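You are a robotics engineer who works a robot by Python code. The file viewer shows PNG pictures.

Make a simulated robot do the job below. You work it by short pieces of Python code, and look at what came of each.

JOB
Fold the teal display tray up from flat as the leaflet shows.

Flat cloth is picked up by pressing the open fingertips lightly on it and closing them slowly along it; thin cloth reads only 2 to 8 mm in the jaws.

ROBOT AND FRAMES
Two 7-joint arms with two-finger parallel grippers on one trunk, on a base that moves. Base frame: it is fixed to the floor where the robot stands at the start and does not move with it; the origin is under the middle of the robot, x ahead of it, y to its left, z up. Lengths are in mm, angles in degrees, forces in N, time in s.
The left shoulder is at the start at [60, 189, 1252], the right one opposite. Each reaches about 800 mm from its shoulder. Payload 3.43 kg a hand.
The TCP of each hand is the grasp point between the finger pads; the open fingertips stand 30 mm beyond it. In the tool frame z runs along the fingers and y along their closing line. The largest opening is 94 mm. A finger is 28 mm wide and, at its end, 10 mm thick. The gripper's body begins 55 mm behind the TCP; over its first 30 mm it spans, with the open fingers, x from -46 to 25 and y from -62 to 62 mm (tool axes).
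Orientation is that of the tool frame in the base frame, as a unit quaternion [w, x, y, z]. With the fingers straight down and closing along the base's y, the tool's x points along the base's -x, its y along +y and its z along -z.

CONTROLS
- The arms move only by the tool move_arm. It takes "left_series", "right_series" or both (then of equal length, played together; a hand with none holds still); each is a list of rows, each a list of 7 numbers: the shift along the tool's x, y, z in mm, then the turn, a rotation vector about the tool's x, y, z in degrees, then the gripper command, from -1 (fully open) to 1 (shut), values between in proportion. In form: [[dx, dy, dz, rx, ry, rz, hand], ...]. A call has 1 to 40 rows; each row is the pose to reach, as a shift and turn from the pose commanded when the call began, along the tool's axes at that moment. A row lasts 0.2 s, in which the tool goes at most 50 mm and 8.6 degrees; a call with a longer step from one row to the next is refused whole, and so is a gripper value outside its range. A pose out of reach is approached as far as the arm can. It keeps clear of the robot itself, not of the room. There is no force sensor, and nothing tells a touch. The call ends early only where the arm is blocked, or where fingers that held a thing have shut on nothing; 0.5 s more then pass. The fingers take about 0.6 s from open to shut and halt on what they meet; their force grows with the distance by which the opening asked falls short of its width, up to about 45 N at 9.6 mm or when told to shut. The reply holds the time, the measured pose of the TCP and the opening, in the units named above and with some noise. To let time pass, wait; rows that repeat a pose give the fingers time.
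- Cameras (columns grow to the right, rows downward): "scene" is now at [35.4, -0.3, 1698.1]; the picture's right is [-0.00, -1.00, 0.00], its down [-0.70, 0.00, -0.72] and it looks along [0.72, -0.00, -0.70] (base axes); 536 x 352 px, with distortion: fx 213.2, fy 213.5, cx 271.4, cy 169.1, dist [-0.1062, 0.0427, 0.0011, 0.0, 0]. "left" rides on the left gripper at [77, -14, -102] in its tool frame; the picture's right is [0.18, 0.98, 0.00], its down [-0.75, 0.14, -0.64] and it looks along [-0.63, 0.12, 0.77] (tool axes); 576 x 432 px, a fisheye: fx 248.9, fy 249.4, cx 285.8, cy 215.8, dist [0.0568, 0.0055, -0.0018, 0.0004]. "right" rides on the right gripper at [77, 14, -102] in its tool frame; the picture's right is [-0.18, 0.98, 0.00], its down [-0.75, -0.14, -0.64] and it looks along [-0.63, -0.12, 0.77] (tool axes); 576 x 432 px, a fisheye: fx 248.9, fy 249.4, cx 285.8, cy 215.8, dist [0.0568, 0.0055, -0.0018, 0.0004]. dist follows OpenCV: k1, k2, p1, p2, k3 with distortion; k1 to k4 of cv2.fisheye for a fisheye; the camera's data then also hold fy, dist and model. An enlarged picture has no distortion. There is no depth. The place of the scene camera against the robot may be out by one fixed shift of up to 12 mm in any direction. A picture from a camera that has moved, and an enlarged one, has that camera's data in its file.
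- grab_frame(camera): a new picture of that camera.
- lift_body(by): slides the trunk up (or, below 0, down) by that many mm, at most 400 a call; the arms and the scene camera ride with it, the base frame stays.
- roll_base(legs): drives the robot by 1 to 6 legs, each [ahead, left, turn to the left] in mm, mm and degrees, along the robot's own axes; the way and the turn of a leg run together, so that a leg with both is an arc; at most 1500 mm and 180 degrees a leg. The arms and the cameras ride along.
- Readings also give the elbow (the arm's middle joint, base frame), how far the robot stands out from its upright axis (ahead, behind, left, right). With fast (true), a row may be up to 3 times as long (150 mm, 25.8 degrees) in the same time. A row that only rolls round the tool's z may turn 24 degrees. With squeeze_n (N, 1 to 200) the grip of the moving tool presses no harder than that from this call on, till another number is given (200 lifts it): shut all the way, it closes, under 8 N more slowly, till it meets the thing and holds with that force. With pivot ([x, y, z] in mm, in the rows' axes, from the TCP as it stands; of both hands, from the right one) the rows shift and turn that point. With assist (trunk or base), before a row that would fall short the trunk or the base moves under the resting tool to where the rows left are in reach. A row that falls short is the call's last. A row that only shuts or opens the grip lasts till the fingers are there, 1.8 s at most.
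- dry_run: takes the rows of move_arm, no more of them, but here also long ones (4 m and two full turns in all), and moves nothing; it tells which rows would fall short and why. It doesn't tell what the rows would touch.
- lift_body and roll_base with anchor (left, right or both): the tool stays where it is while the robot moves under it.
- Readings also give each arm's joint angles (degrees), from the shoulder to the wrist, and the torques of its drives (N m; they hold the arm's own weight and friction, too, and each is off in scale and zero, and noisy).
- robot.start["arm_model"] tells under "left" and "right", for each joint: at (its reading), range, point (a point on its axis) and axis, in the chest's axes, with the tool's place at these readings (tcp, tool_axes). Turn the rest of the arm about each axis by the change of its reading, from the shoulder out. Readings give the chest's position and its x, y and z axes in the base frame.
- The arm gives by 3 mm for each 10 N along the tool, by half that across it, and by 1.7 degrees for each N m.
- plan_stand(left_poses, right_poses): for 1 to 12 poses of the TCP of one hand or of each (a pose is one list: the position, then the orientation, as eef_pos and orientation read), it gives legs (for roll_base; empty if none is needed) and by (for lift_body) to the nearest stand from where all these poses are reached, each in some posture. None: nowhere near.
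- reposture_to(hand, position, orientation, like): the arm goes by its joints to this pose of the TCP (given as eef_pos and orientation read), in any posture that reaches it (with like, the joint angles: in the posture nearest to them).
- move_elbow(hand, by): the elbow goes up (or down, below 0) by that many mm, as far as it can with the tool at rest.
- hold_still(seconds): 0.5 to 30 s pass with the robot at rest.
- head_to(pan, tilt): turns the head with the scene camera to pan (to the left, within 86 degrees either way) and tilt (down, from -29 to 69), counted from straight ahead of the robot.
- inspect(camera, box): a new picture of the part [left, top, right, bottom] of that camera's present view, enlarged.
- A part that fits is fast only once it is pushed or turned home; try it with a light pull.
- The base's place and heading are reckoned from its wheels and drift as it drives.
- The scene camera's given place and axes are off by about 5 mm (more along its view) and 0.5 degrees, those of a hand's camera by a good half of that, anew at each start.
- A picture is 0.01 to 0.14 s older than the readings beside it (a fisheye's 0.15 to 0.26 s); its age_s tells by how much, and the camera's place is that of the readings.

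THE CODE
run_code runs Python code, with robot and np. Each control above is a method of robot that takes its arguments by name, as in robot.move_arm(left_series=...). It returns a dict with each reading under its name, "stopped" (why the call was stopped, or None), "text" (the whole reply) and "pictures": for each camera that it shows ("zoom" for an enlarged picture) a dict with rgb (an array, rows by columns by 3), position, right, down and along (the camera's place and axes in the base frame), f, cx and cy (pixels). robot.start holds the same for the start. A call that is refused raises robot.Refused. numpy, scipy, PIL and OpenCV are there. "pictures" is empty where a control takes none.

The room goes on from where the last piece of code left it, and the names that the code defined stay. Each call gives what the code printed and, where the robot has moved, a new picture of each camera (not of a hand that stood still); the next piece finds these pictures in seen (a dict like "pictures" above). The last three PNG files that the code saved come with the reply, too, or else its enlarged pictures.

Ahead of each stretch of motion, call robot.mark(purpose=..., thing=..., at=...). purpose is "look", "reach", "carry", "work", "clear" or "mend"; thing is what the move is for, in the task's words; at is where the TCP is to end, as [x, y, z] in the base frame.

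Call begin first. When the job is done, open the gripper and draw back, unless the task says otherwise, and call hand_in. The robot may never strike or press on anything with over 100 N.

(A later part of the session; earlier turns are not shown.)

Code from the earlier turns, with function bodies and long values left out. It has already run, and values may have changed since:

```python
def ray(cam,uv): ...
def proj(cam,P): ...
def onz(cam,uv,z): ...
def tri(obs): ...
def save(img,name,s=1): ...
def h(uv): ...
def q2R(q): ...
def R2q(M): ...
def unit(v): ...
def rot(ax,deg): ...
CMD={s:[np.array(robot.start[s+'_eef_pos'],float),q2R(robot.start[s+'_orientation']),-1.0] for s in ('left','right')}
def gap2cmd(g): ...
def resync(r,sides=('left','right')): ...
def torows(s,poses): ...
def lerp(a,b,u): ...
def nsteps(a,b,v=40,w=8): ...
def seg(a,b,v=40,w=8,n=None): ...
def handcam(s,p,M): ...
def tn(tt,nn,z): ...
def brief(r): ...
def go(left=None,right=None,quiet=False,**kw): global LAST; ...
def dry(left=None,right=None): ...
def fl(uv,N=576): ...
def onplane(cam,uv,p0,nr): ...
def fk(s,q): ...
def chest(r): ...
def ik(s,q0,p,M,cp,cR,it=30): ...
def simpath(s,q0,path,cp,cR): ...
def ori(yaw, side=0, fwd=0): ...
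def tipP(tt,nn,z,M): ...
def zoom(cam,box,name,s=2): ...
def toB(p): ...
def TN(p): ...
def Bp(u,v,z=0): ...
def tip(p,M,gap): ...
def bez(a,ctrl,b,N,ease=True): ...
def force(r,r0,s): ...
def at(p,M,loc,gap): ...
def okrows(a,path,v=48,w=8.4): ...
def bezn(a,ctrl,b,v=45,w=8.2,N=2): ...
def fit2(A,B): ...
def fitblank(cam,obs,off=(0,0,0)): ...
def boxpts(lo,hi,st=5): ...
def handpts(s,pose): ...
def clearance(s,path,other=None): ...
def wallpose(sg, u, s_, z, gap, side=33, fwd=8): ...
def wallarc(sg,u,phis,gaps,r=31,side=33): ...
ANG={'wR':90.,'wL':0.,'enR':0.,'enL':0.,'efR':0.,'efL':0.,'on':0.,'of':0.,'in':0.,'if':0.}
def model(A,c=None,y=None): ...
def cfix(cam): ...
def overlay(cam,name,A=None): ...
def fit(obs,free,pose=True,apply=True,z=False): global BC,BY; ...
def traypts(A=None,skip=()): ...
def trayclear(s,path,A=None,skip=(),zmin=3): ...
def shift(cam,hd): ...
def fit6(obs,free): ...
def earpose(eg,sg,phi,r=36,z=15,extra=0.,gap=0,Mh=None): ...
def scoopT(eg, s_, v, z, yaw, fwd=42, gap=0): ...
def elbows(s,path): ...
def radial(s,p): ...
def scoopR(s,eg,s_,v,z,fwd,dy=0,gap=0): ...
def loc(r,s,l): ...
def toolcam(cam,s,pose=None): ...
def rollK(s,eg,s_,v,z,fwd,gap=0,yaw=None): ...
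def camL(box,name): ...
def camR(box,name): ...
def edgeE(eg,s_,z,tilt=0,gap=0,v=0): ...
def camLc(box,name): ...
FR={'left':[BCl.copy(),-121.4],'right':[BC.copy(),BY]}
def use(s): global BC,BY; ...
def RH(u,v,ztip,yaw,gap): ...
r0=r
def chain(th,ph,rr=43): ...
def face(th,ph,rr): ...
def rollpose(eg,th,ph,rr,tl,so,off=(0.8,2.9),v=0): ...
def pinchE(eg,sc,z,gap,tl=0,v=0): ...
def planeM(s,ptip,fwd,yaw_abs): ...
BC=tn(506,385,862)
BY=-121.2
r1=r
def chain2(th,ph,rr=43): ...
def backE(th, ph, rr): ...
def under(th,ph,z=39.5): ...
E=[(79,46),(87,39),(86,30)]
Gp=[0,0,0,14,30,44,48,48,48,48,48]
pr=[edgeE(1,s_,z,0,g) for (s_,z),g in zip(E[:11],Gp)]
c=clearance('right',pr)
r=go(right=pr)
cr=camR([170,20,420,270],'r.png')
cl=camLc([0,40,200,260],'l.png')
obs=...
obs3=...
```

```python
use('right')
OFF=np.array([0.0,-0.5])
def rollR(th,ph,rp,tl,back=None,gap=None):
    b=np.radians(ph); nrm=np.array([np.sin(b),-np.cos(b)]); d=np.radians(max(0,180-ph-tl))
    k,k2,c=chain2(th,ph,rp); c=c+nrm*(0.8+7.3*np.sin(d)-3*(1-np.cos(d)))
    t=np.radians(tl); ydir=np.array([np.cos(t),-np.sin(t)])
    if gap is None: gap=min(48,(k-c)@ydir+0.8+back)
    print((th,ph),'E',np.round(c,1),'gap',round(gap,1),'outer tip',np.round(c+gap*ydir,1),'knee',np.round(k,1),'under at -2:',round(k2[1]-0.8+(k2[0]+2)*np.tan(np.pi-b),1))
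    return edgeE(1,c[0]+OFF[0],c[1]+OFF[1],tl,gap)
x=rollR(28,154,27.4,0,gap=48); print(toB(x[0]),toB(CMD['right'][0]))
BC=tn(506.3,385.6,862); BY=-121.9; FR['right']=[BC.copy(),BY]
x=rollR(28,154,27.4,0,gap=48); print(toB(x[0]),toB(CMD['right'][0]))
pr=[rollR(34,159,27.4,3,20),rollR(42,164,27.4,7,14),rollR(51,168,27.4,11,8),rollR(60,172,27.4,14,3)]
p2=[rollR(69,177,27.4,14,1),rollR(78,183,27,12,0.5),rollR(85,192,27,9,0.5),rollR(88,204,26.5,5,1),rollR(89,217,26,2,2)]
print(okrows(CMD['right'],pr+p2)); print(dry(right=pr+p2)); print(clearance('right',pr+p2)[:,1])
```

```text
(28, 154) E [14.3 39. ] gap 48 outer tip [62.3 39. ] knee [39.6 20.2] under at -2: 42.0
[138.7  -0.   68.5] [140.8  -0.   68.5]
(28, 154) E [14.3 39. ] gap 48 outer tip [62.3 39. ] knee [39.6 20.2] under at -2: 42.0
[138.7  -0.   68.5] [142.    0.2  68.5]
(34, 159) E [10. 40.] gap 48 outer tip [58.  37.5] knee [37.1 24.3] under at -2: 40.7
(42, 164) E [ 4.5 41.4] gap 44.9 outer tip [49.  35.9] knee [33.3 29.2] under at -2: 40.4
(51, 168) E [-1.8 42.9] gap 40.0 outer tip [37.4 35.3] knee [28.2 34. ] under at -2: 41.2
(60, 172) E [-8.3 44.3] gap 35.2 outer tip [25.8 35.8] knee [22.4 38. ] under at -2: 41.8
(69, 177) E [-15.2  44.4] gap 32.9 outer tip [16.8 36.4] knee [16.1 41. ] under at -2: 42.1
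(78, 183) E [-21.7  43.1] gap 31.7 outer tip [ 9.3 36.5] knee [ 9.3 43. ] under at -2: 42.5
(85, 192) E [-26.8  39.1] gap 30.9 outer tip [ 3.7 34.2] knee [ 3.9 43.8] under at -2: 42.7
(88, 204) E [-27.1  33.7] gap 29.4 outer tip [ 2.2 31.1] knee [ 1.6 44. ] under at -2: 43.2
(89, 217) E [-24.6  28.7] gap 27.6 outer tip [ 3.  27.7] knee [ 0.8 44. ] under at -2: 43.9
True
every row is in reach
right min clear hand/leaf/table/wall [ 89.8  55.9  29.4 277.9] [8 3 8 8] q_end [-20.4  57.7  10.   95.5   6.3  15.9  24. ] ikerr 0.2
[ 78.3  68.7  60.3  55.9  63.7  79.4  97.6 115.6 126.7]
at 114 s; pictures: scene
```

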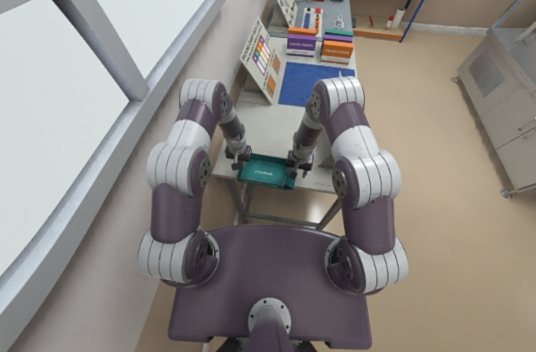

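```python
BC=tn(506.3,384.8,862); BY=-121.9; FR['right']=[BC.copy(),BY]
pr=[rollR(34,159,25.3,3,20),rollR(42,164,25.6,7,14),rollR(51,167,26,11,8),rollR(61,169,26,14,3)]
robot.mark(purpose="work",thing="fold the right end wall up",at=[float(x) for x in pr[-1][0]])
r=go(right=pr)
print(force(r,r0,'left'),force(r,r1,'right'))
cr=camR([170,20,420,270],'r.png')
cs=zoom('scene',[225,135,325,215],'s.png')
use('left'); cl=camLc([0,40,200,260],'l.png'); use('right')
```

```text
(34, 159) E [12.  39.2] gap 46.7 outer tip [58.6 36.8] knee [37.1 24.3] under at -2: 40.7
(42, 164) E [ 6.2 40.9] gap 43.1 outer tip [49.  35.6] knee [33.3 29.2] under at -2: 40.4
(51, 167) E [-0.3 43.2] gap 38.5 outer tip [37.5 35.8] knee [28.2 34. ] under at -2: 41.7
(61, 169) E [-7.4 45.8] gap 33.8 outer tip [25.4 37.6] knee [21.7 38.4] under at -2: 43.1
t=115.5 stopped=None
 left: [681.7 165.2 915.6] err=[-0.7  0.   5. ] rerr=[0.4 0.1 0.2] gap=5.4 q=[-6.2, 55.0, 17.4, 88.3, -0.5, 19.4, -2.2] tq=[-0.71, -11.72, -5.74, -1.23, 0.13, -0.09, -0.01]
 right: [569.1 -20.4 934. ] err=[-0.1 -1.4  1.7] rerr=[-0.  -0.3  0.3] gap=33.5 q=[-11.0, 41.5, 34.1, 88.8, 52.7, 16.5, -30.5] tq=[-0.71, -15.27, -7.84, -2.24, 0.04, 0.33, 0.02]
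[0.4 0.9 9.6] [-0.7 -2.  -0.7]
at 116 s; pictures: scene, right, r.png, s.png, l.png
```

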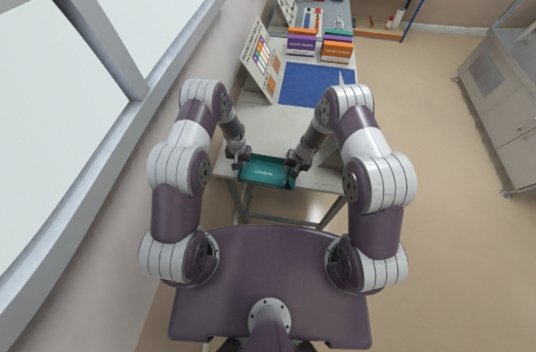

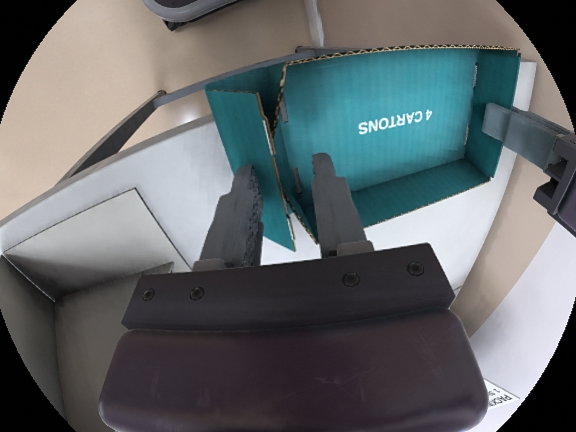

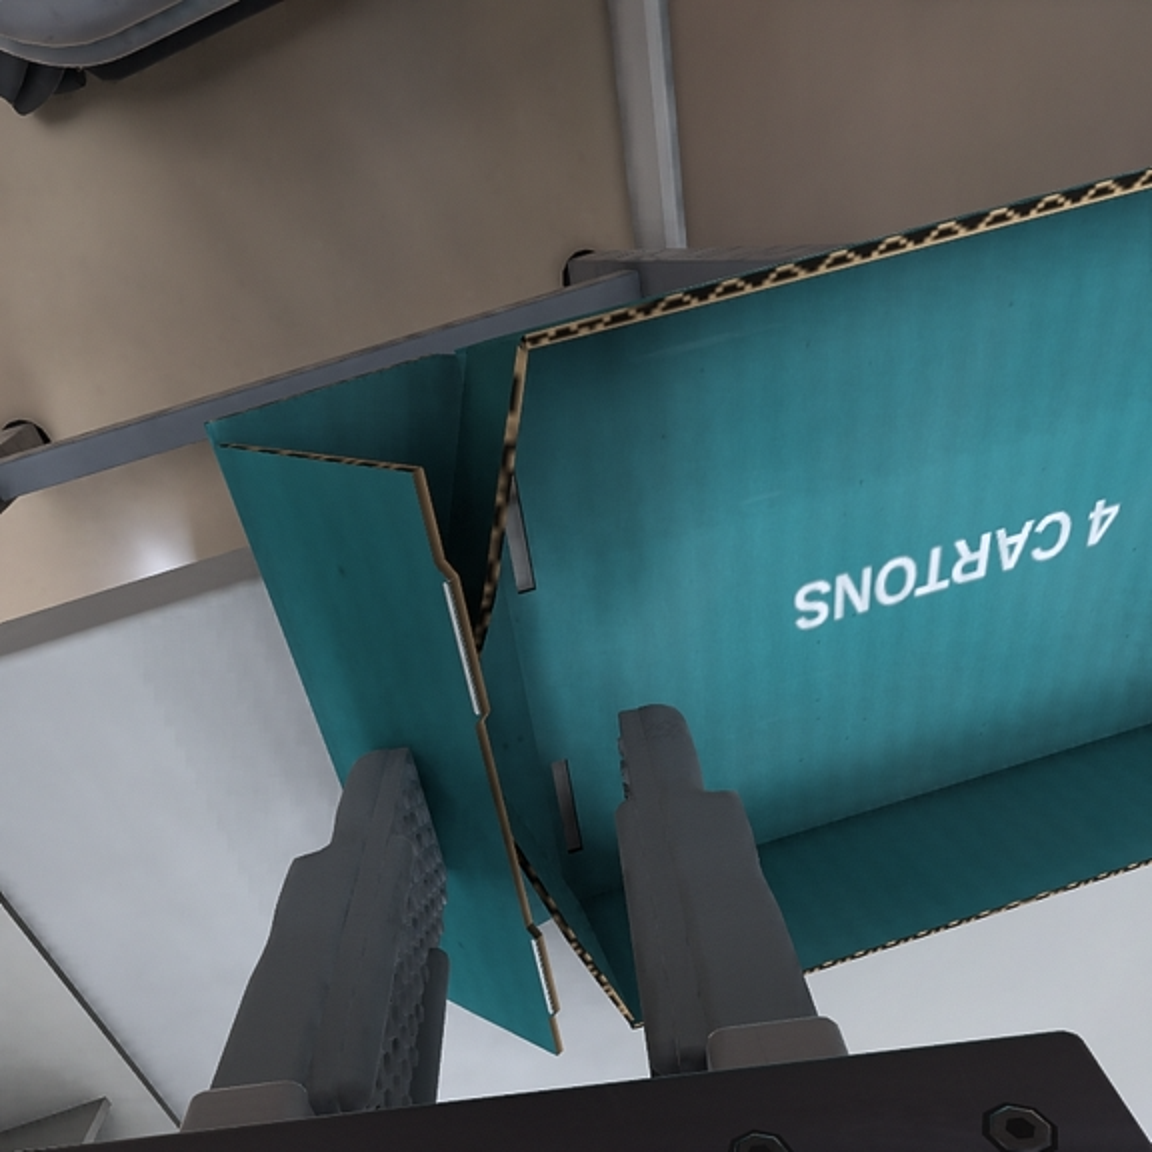

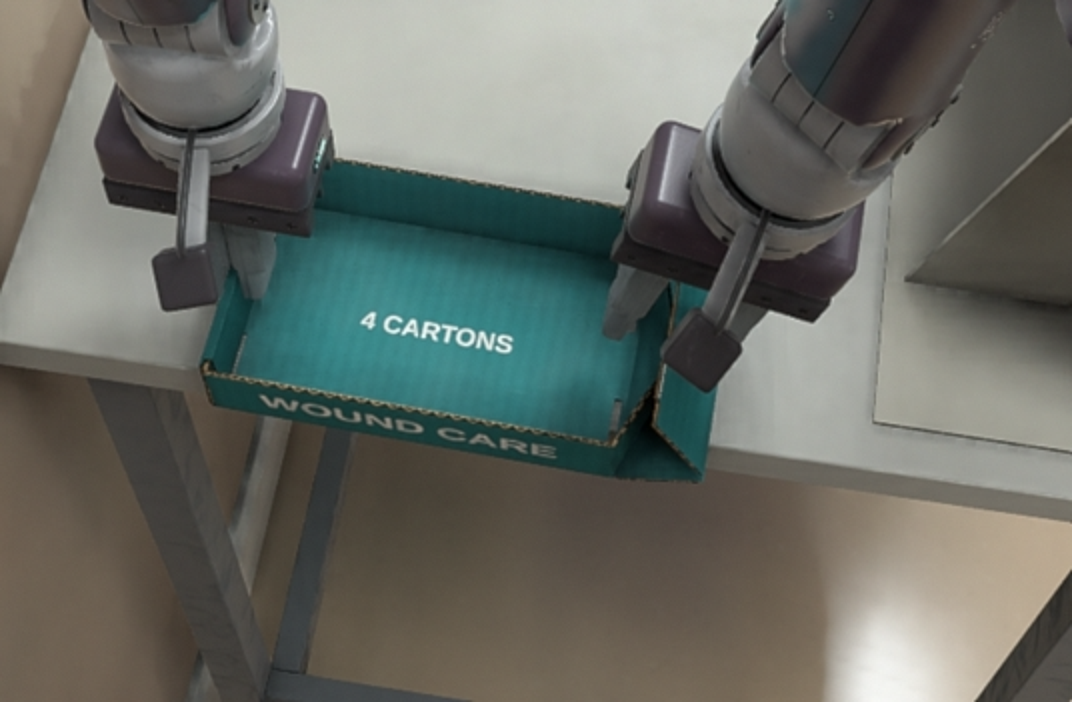

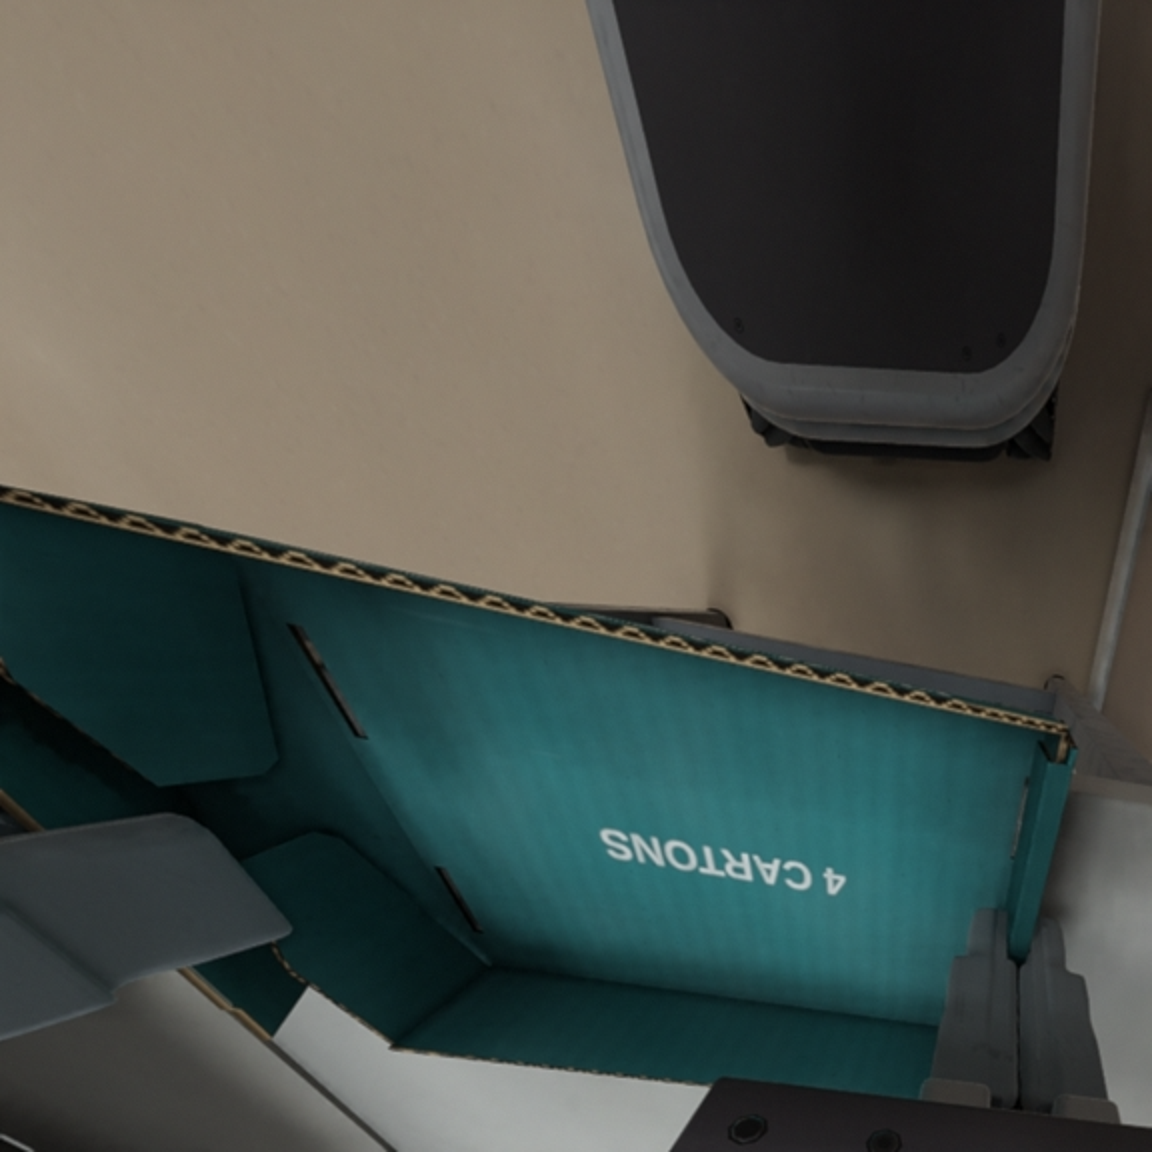

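```python
K=[(3,45,10,34),(16,44,6,34),(28,40,2,34),(33,31,0,33),(33,20,0,33),(32,13,0,33)]
pr=[edgeE(1,*k,v=0.5) for k in K]
assert okrows(CMD['right'],pr)
print(dry(right=pr)); c=clearance('right',pr); assert c[:,1].min()>20
robot.mark(purpose="mend",thing="right end flap between the jaws, one finger behind the ears' tips",at=[float(x) for x in pr[-1][0]])
r=go(right=pr); r2=r
print(force(r,r0,'left'),force(r,r1,'right'))
cr=camR([200,30,420,250],'r.png')
cs=zoom('scene',[225,135,325,215],'s.png')
use('left'); cl=camLc([0,40,200,260],'l.png'); use('right')
```

```text
every row is in reach
right min clear hand/leaf/table/wall [134.   62.6  15.5 322.1] [0 0 5 0] q_end [-13.6  57.5  12.2  98.8  -0.1  11.5  23.3] ikerr 0.2
t=117.1 stopped=None
 left: [681.7 165.3 915.6] err=[-0.7  0.1  5. ] rerr=[0.3 0.2 0.2] gap=5.4 q=[-6.2, 55.0, 17.4, 88.4, -0.4, 19.4, -2.3] tq=[-0.63, -10.99, -5.97, -1.47, -0.03, 0.01, 0.06]
 right: [553.7 -46.3 906.1] err=[1.1 0.3 1.1] rerr=[ 0.1 -0.5 -0.1] gap=33.4 q=[-13.5, 56.5, 13.2, 98.8, 1.3, 11.0, 21.9] tq=[0.16, -16.4, -6.98, -1.8, 0.02, -0.04, -0.08]
[-0.2 -0.7  9.2] [ 0.1 -0.5 -0.9]
at 117 s; pictures: scene, right, r.png, s.png, l.png
```

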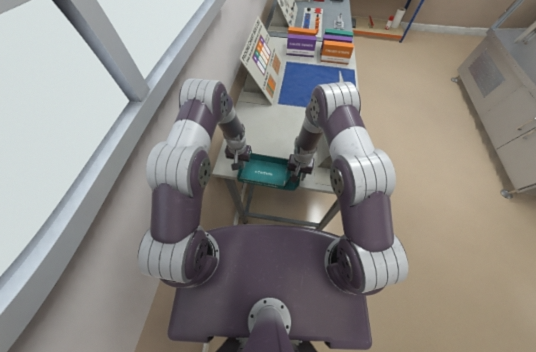

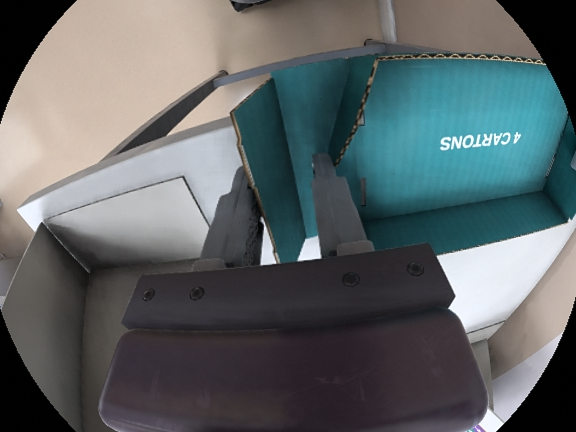

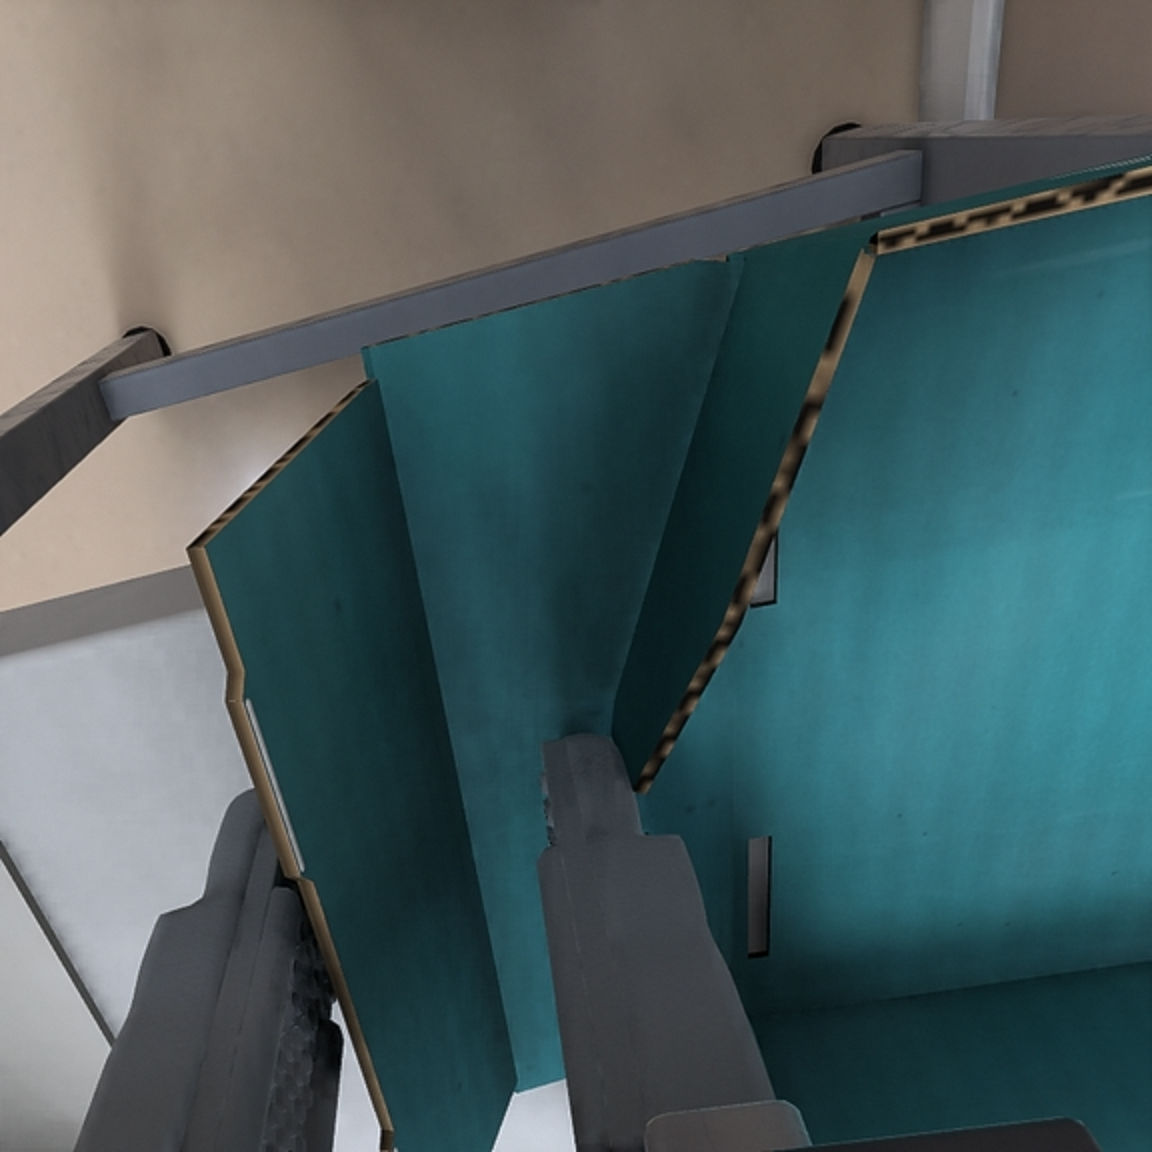

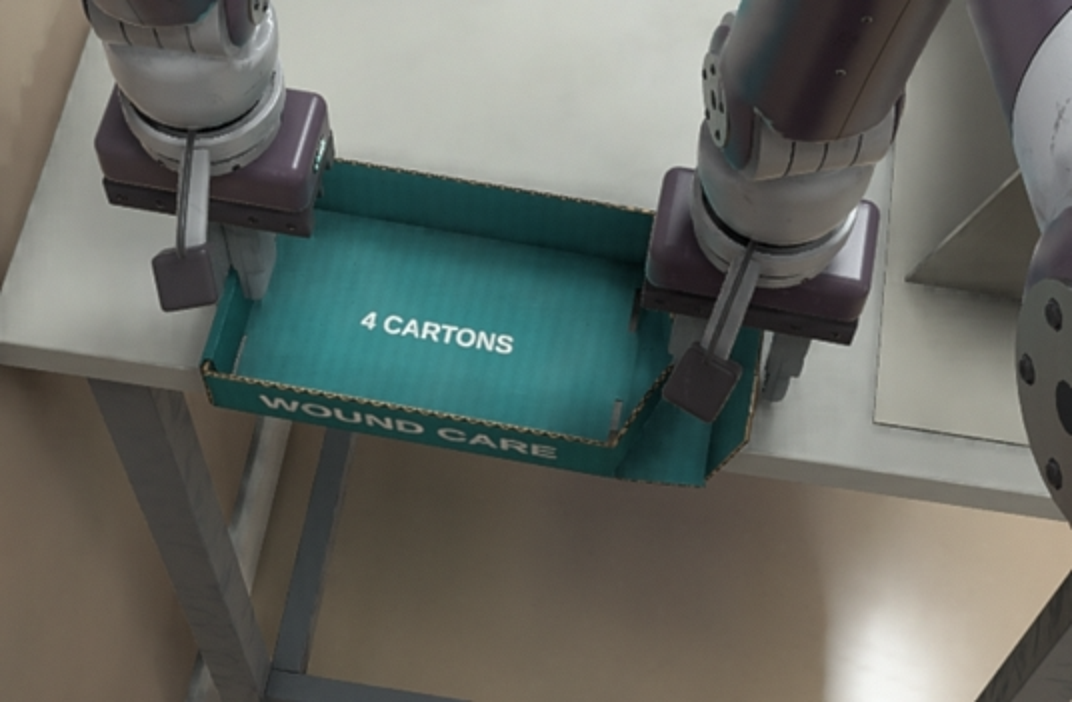

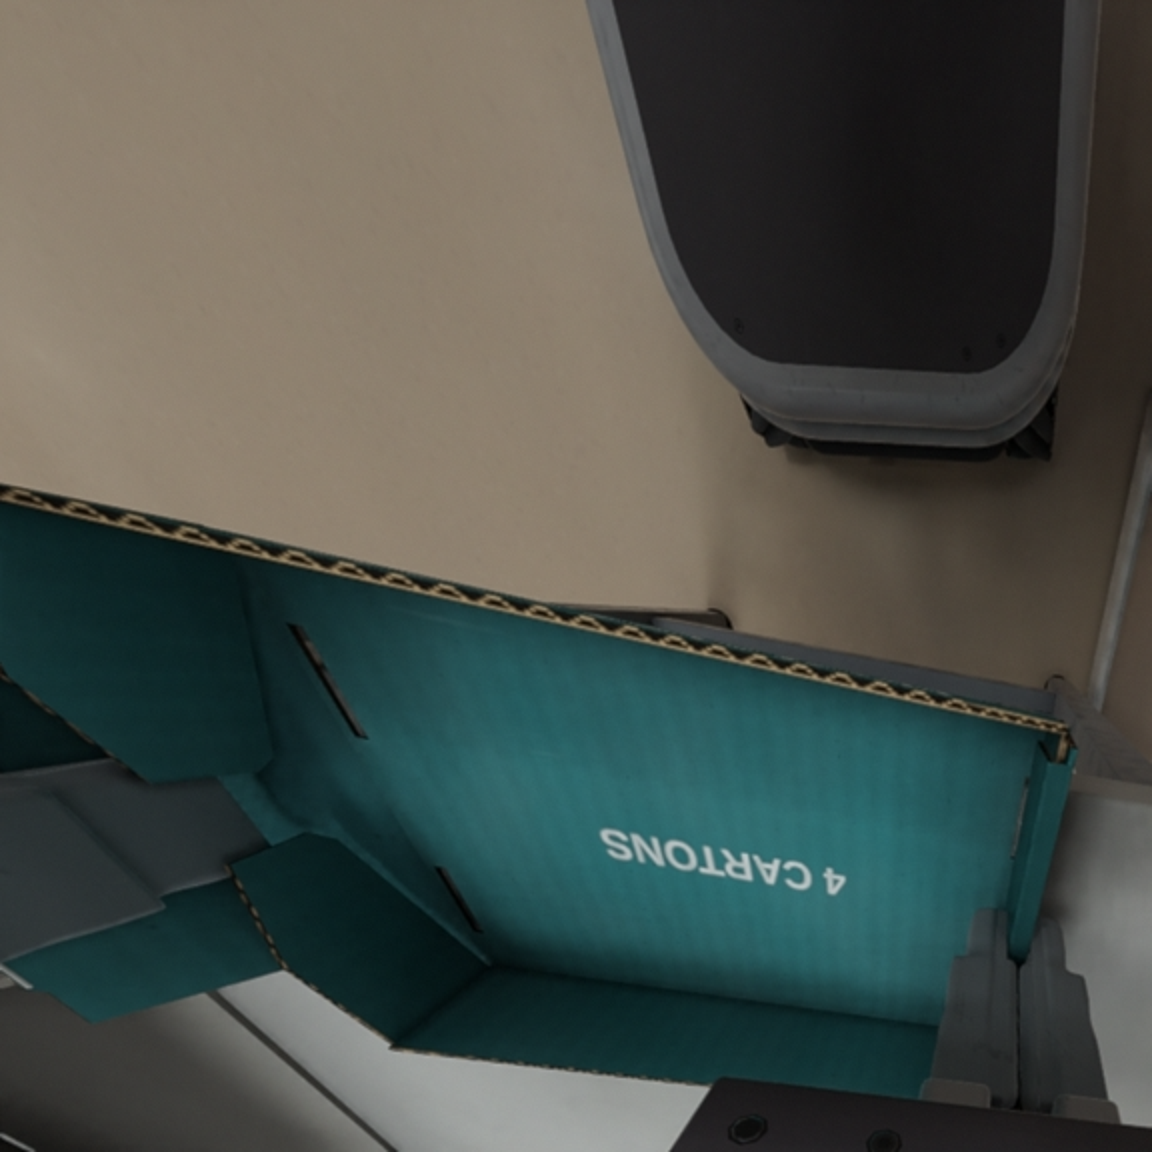

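```python
ANG.update(of=10,efR=71,efL=70); ANG['if']=62
obs=[(cr,{'fRo1':(367,348),'fLo1':(517,1092),'fRi2':(197,547),'fRt0':(236,669),'fRt3':(307,881),'fRw':(876,246),'fRe2':(646,793),'fLs1':(748,959),'fLs4':(770,956),'fLs2':(749,839),'fLs3':(772,836),'fRs3':(777,604)})]
B0=(BC.copy(),BY)
for zf in (False,True):
    fit(obs,['wR','efR','of','if'],pose=True,apply=True,z=zf)
    P=model(ANG)[0]
    print('knee',toB(P['fRo1'])-[100.4,0,0],'tcp meas',toB(r['right_eef_pos'])-[100.4,0,0],'cmd',toB(CMD['right'][0])-[100.4,0,0])
    print('pad corner',toB(onz(cr,np.array([544,743])/2,r['right_eef_pos'][2]-29.5))-[100.4,0,0])
    BC,BY=B0[0].copy(),B0[1]
```

```text
centre [504.4 384.6 862. ] yaw -121.41 {'wR': np.float64(87.8), 'efR': np.float64(70.5), 'of': np.float64(12.5), 'if': np.float64(63.8)} res [1.1 1.  0.8 0.3 0.  0.5 1.2 1.1 1.  0.7 0.6 0.4]
knee [ 43.7 -61.7   8.9] tcp meas [47.5  1.9 44.1] cmd [48.3  1.1 43. ]
pad corner [ 29.2 -11.9  14.6]
centre [506.2 385.  859.3] yaw -121.64 {'wR': np.float64(86.4), 'efR': np.float64(70.2), 'of': np.float64(13.3), 'if': np.float64(61.1)} res [0.4 0.3 0.2 0.1 0.3 0.8 1.4 0.4 0.4 0.3 0.2 0.1]
knee [ 43.6 -61.7   9.5] tcp meas [47.9  0.7 46.8] cmd [48.7 -0.1 45.7]
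pad corner [ 29.7 -13.1  17.3]
at 117 s; pictures: none, as the robot has not moved
```

```python
BC=tn(505.5,384.8,862); BY=-121.6; FR['right']=[BC.copy(),BY]
def OP(so,z,gap,tl=0): # by the outer pad's tip edge (real coordinates)
    t=np.radians(tl)
    return edgeE(1,so-gap*np.cos(t)+1.3,z+gap*np.sin(t)-2,tl,gap,v=0.3)
K=[(57,10,33),(50,7.5,33),(45,6.5,33),(43.3,10,33),(40.8,16,33),(37,22,28),(31.5,27,23)]
pr=[OP(*k) for k in K]
robot.mark(purpose="work",thing="hold the right ears in and fold the right end wall up",at=[float(x) for x in pr[-1][0]])
r=go(right=pr)
print(force(r,r0,'left'),force(r,r2,'right'))
cr=camR([200,30,420,250],'r.png')
cs=zoom('scene',[225,135,325,215],'s.png')
use('left'); cl=camLc([0,40,200,260],'l.png'); use('right')
```

```text
t=118.9 stopped=None
 left: [681.7 165.1 915.5] err=[-0.7 -0.1  4.9] rerr=[0.4 0.1 0.2] gap=5.4 q=[-6.2, 55.0, 17.4, 88.3, -0.8, 19.4, -2.0] tq=[-1.75, -11.46, -5.68, -1.13, 0.14, -0.14, 0.11]
 right: [567.1 -21.8 918.2] err=[0.5 1.5 1.2] rerr=[-0.2 -0.3  0.1] gap=21.1 q=[-17.3, 55.5, 12.2, 98.0, -0.6, 14.0, 27.1] tq=[-0.76, -16.68, -7.89, -2.46, 0.2, -0.18, -0.06]
[ 0.6  1.5 10.5] [-1.  -2.8 -1.4]
at 119 s; pictures: scene, right, r.png, s.png, l.png
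```

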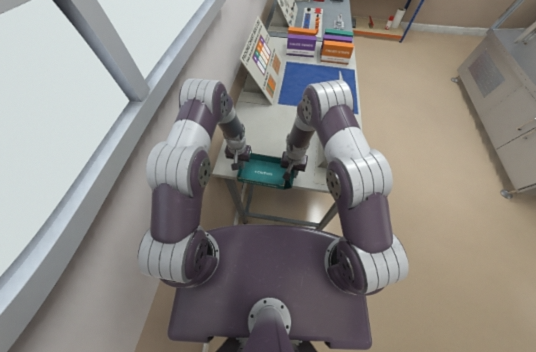

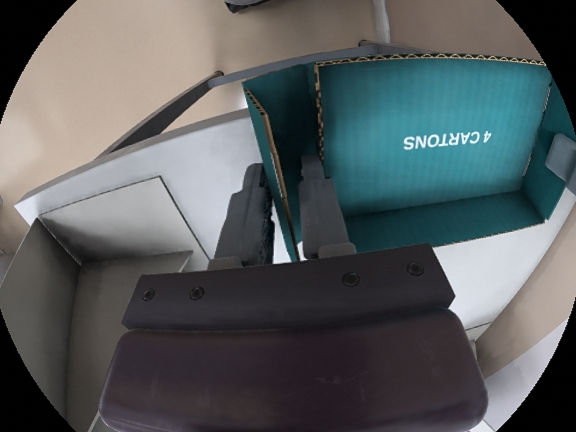

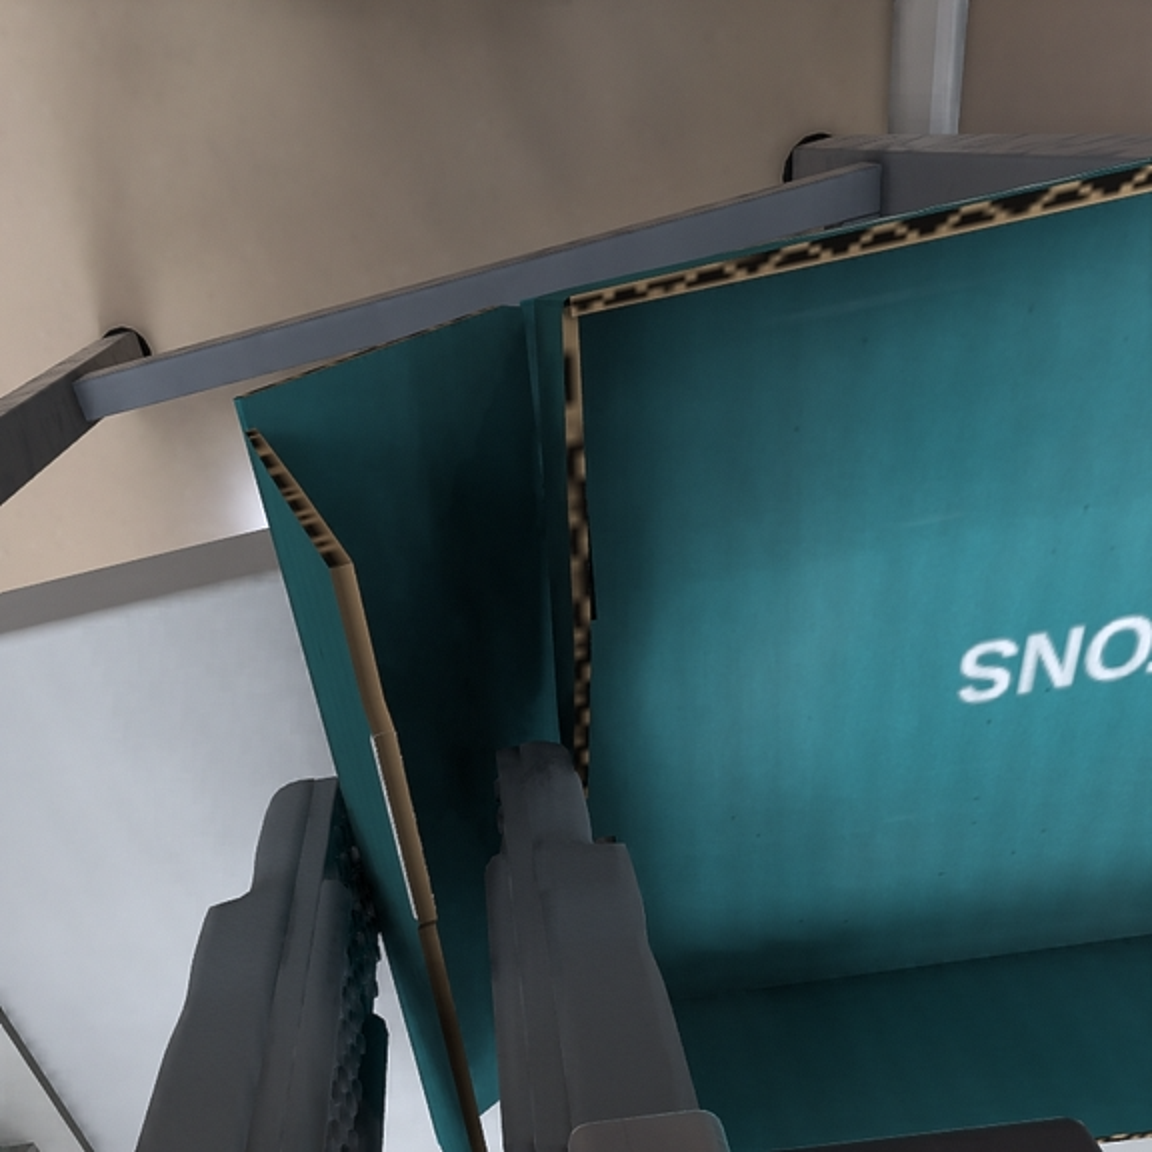

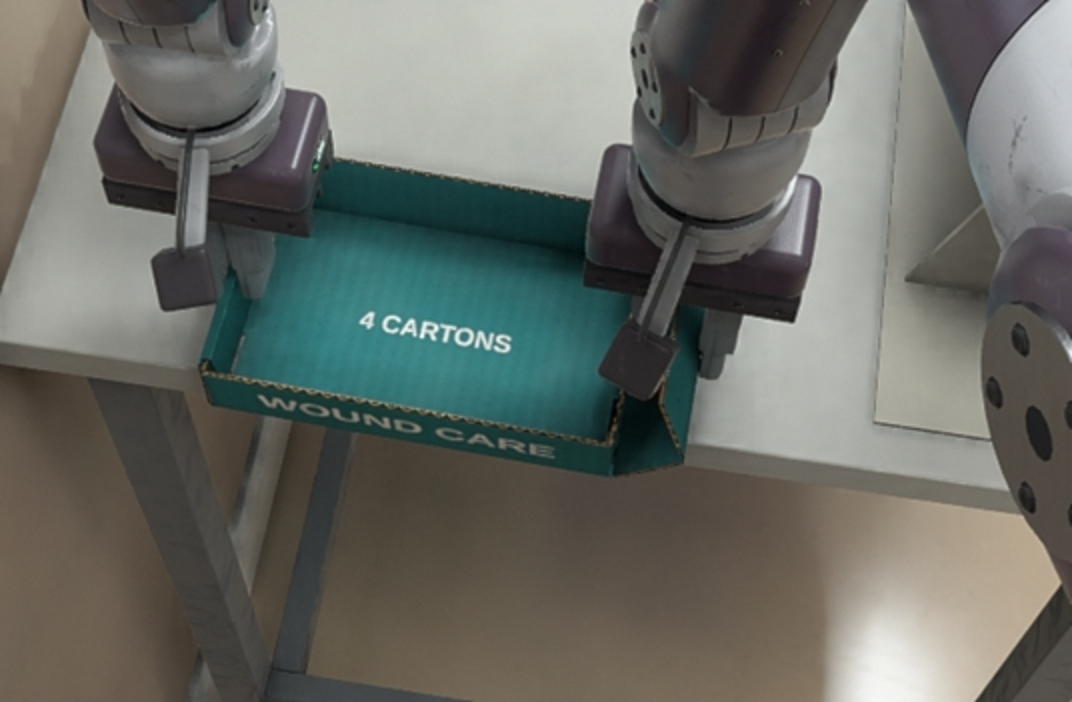

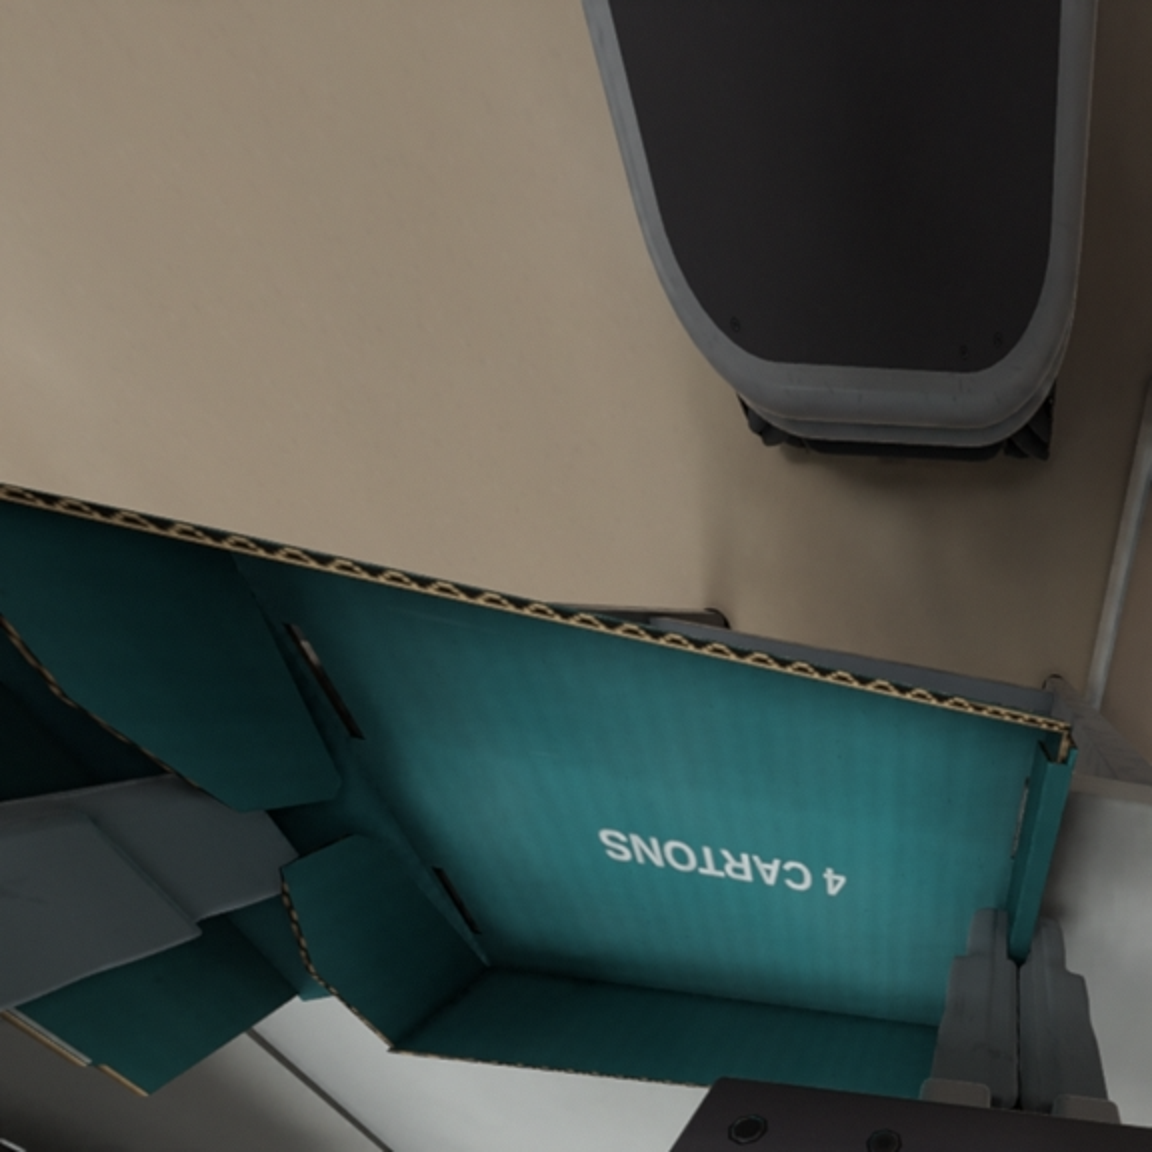

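```python
K=[(25.7,32.5,27),(19,36.5,37),(11.8,39,46),(5,40,52),(-0.5,40,52)]
pr=[OP(*k) for k in K]
c=clearance('right',pr)
robot.mark(purpose="work",thing="fold the right end wall up against the ears",at=[float(x) for x in pr[-1][0]])
r=go(right=pr)
print(force(r,r0,'left'),force(r,r2,'right'))
cr=camR([180,30,420,270],'r.png')
cs=zoom('scene',[225,135,325,215],'s.png')
use('left'); cl=camLc([0,60,200,280],'l.png'); use('right')
```

```text
right min clear hand/leaf/table/wall [ 72.7 110.1  33.  260.7] [4 0 0 4] q_end [-22.8  57.1   9.5  93.5   0.   19.9  32. ] ikerr 0.2
t=120.5 stopped=None
 left: [681.6 165.  915.5] err=[-0.8 -0.2  4.9] rerr=[0.4 0.  0.1] gap=5.4 q=[-6.2, 55.2, 17.3, 88.1, -0.9, 19.6, -1.9] tq=[-1.45, -10.65, -5.63, -0.91, 0.3, 0.27, 0.03]
 right: [589.5  16.5 934.9] err=[-1.5  0.2  4.9] rerr=[-0.2  0.1 -0.1] gap=51.6 q=[-23.1, 55.9, 9.9, 94.3, -0.8, 19.8, 33.2] tq=[-0.75, -13.92, -6.58, -3.29, 0.07, -0.81, -0.02]
[2.6 2.  8.9] [-3.7 -1.   6.6]
at 120 s; pictures: scene, right, r.png, s.png, l.png
```

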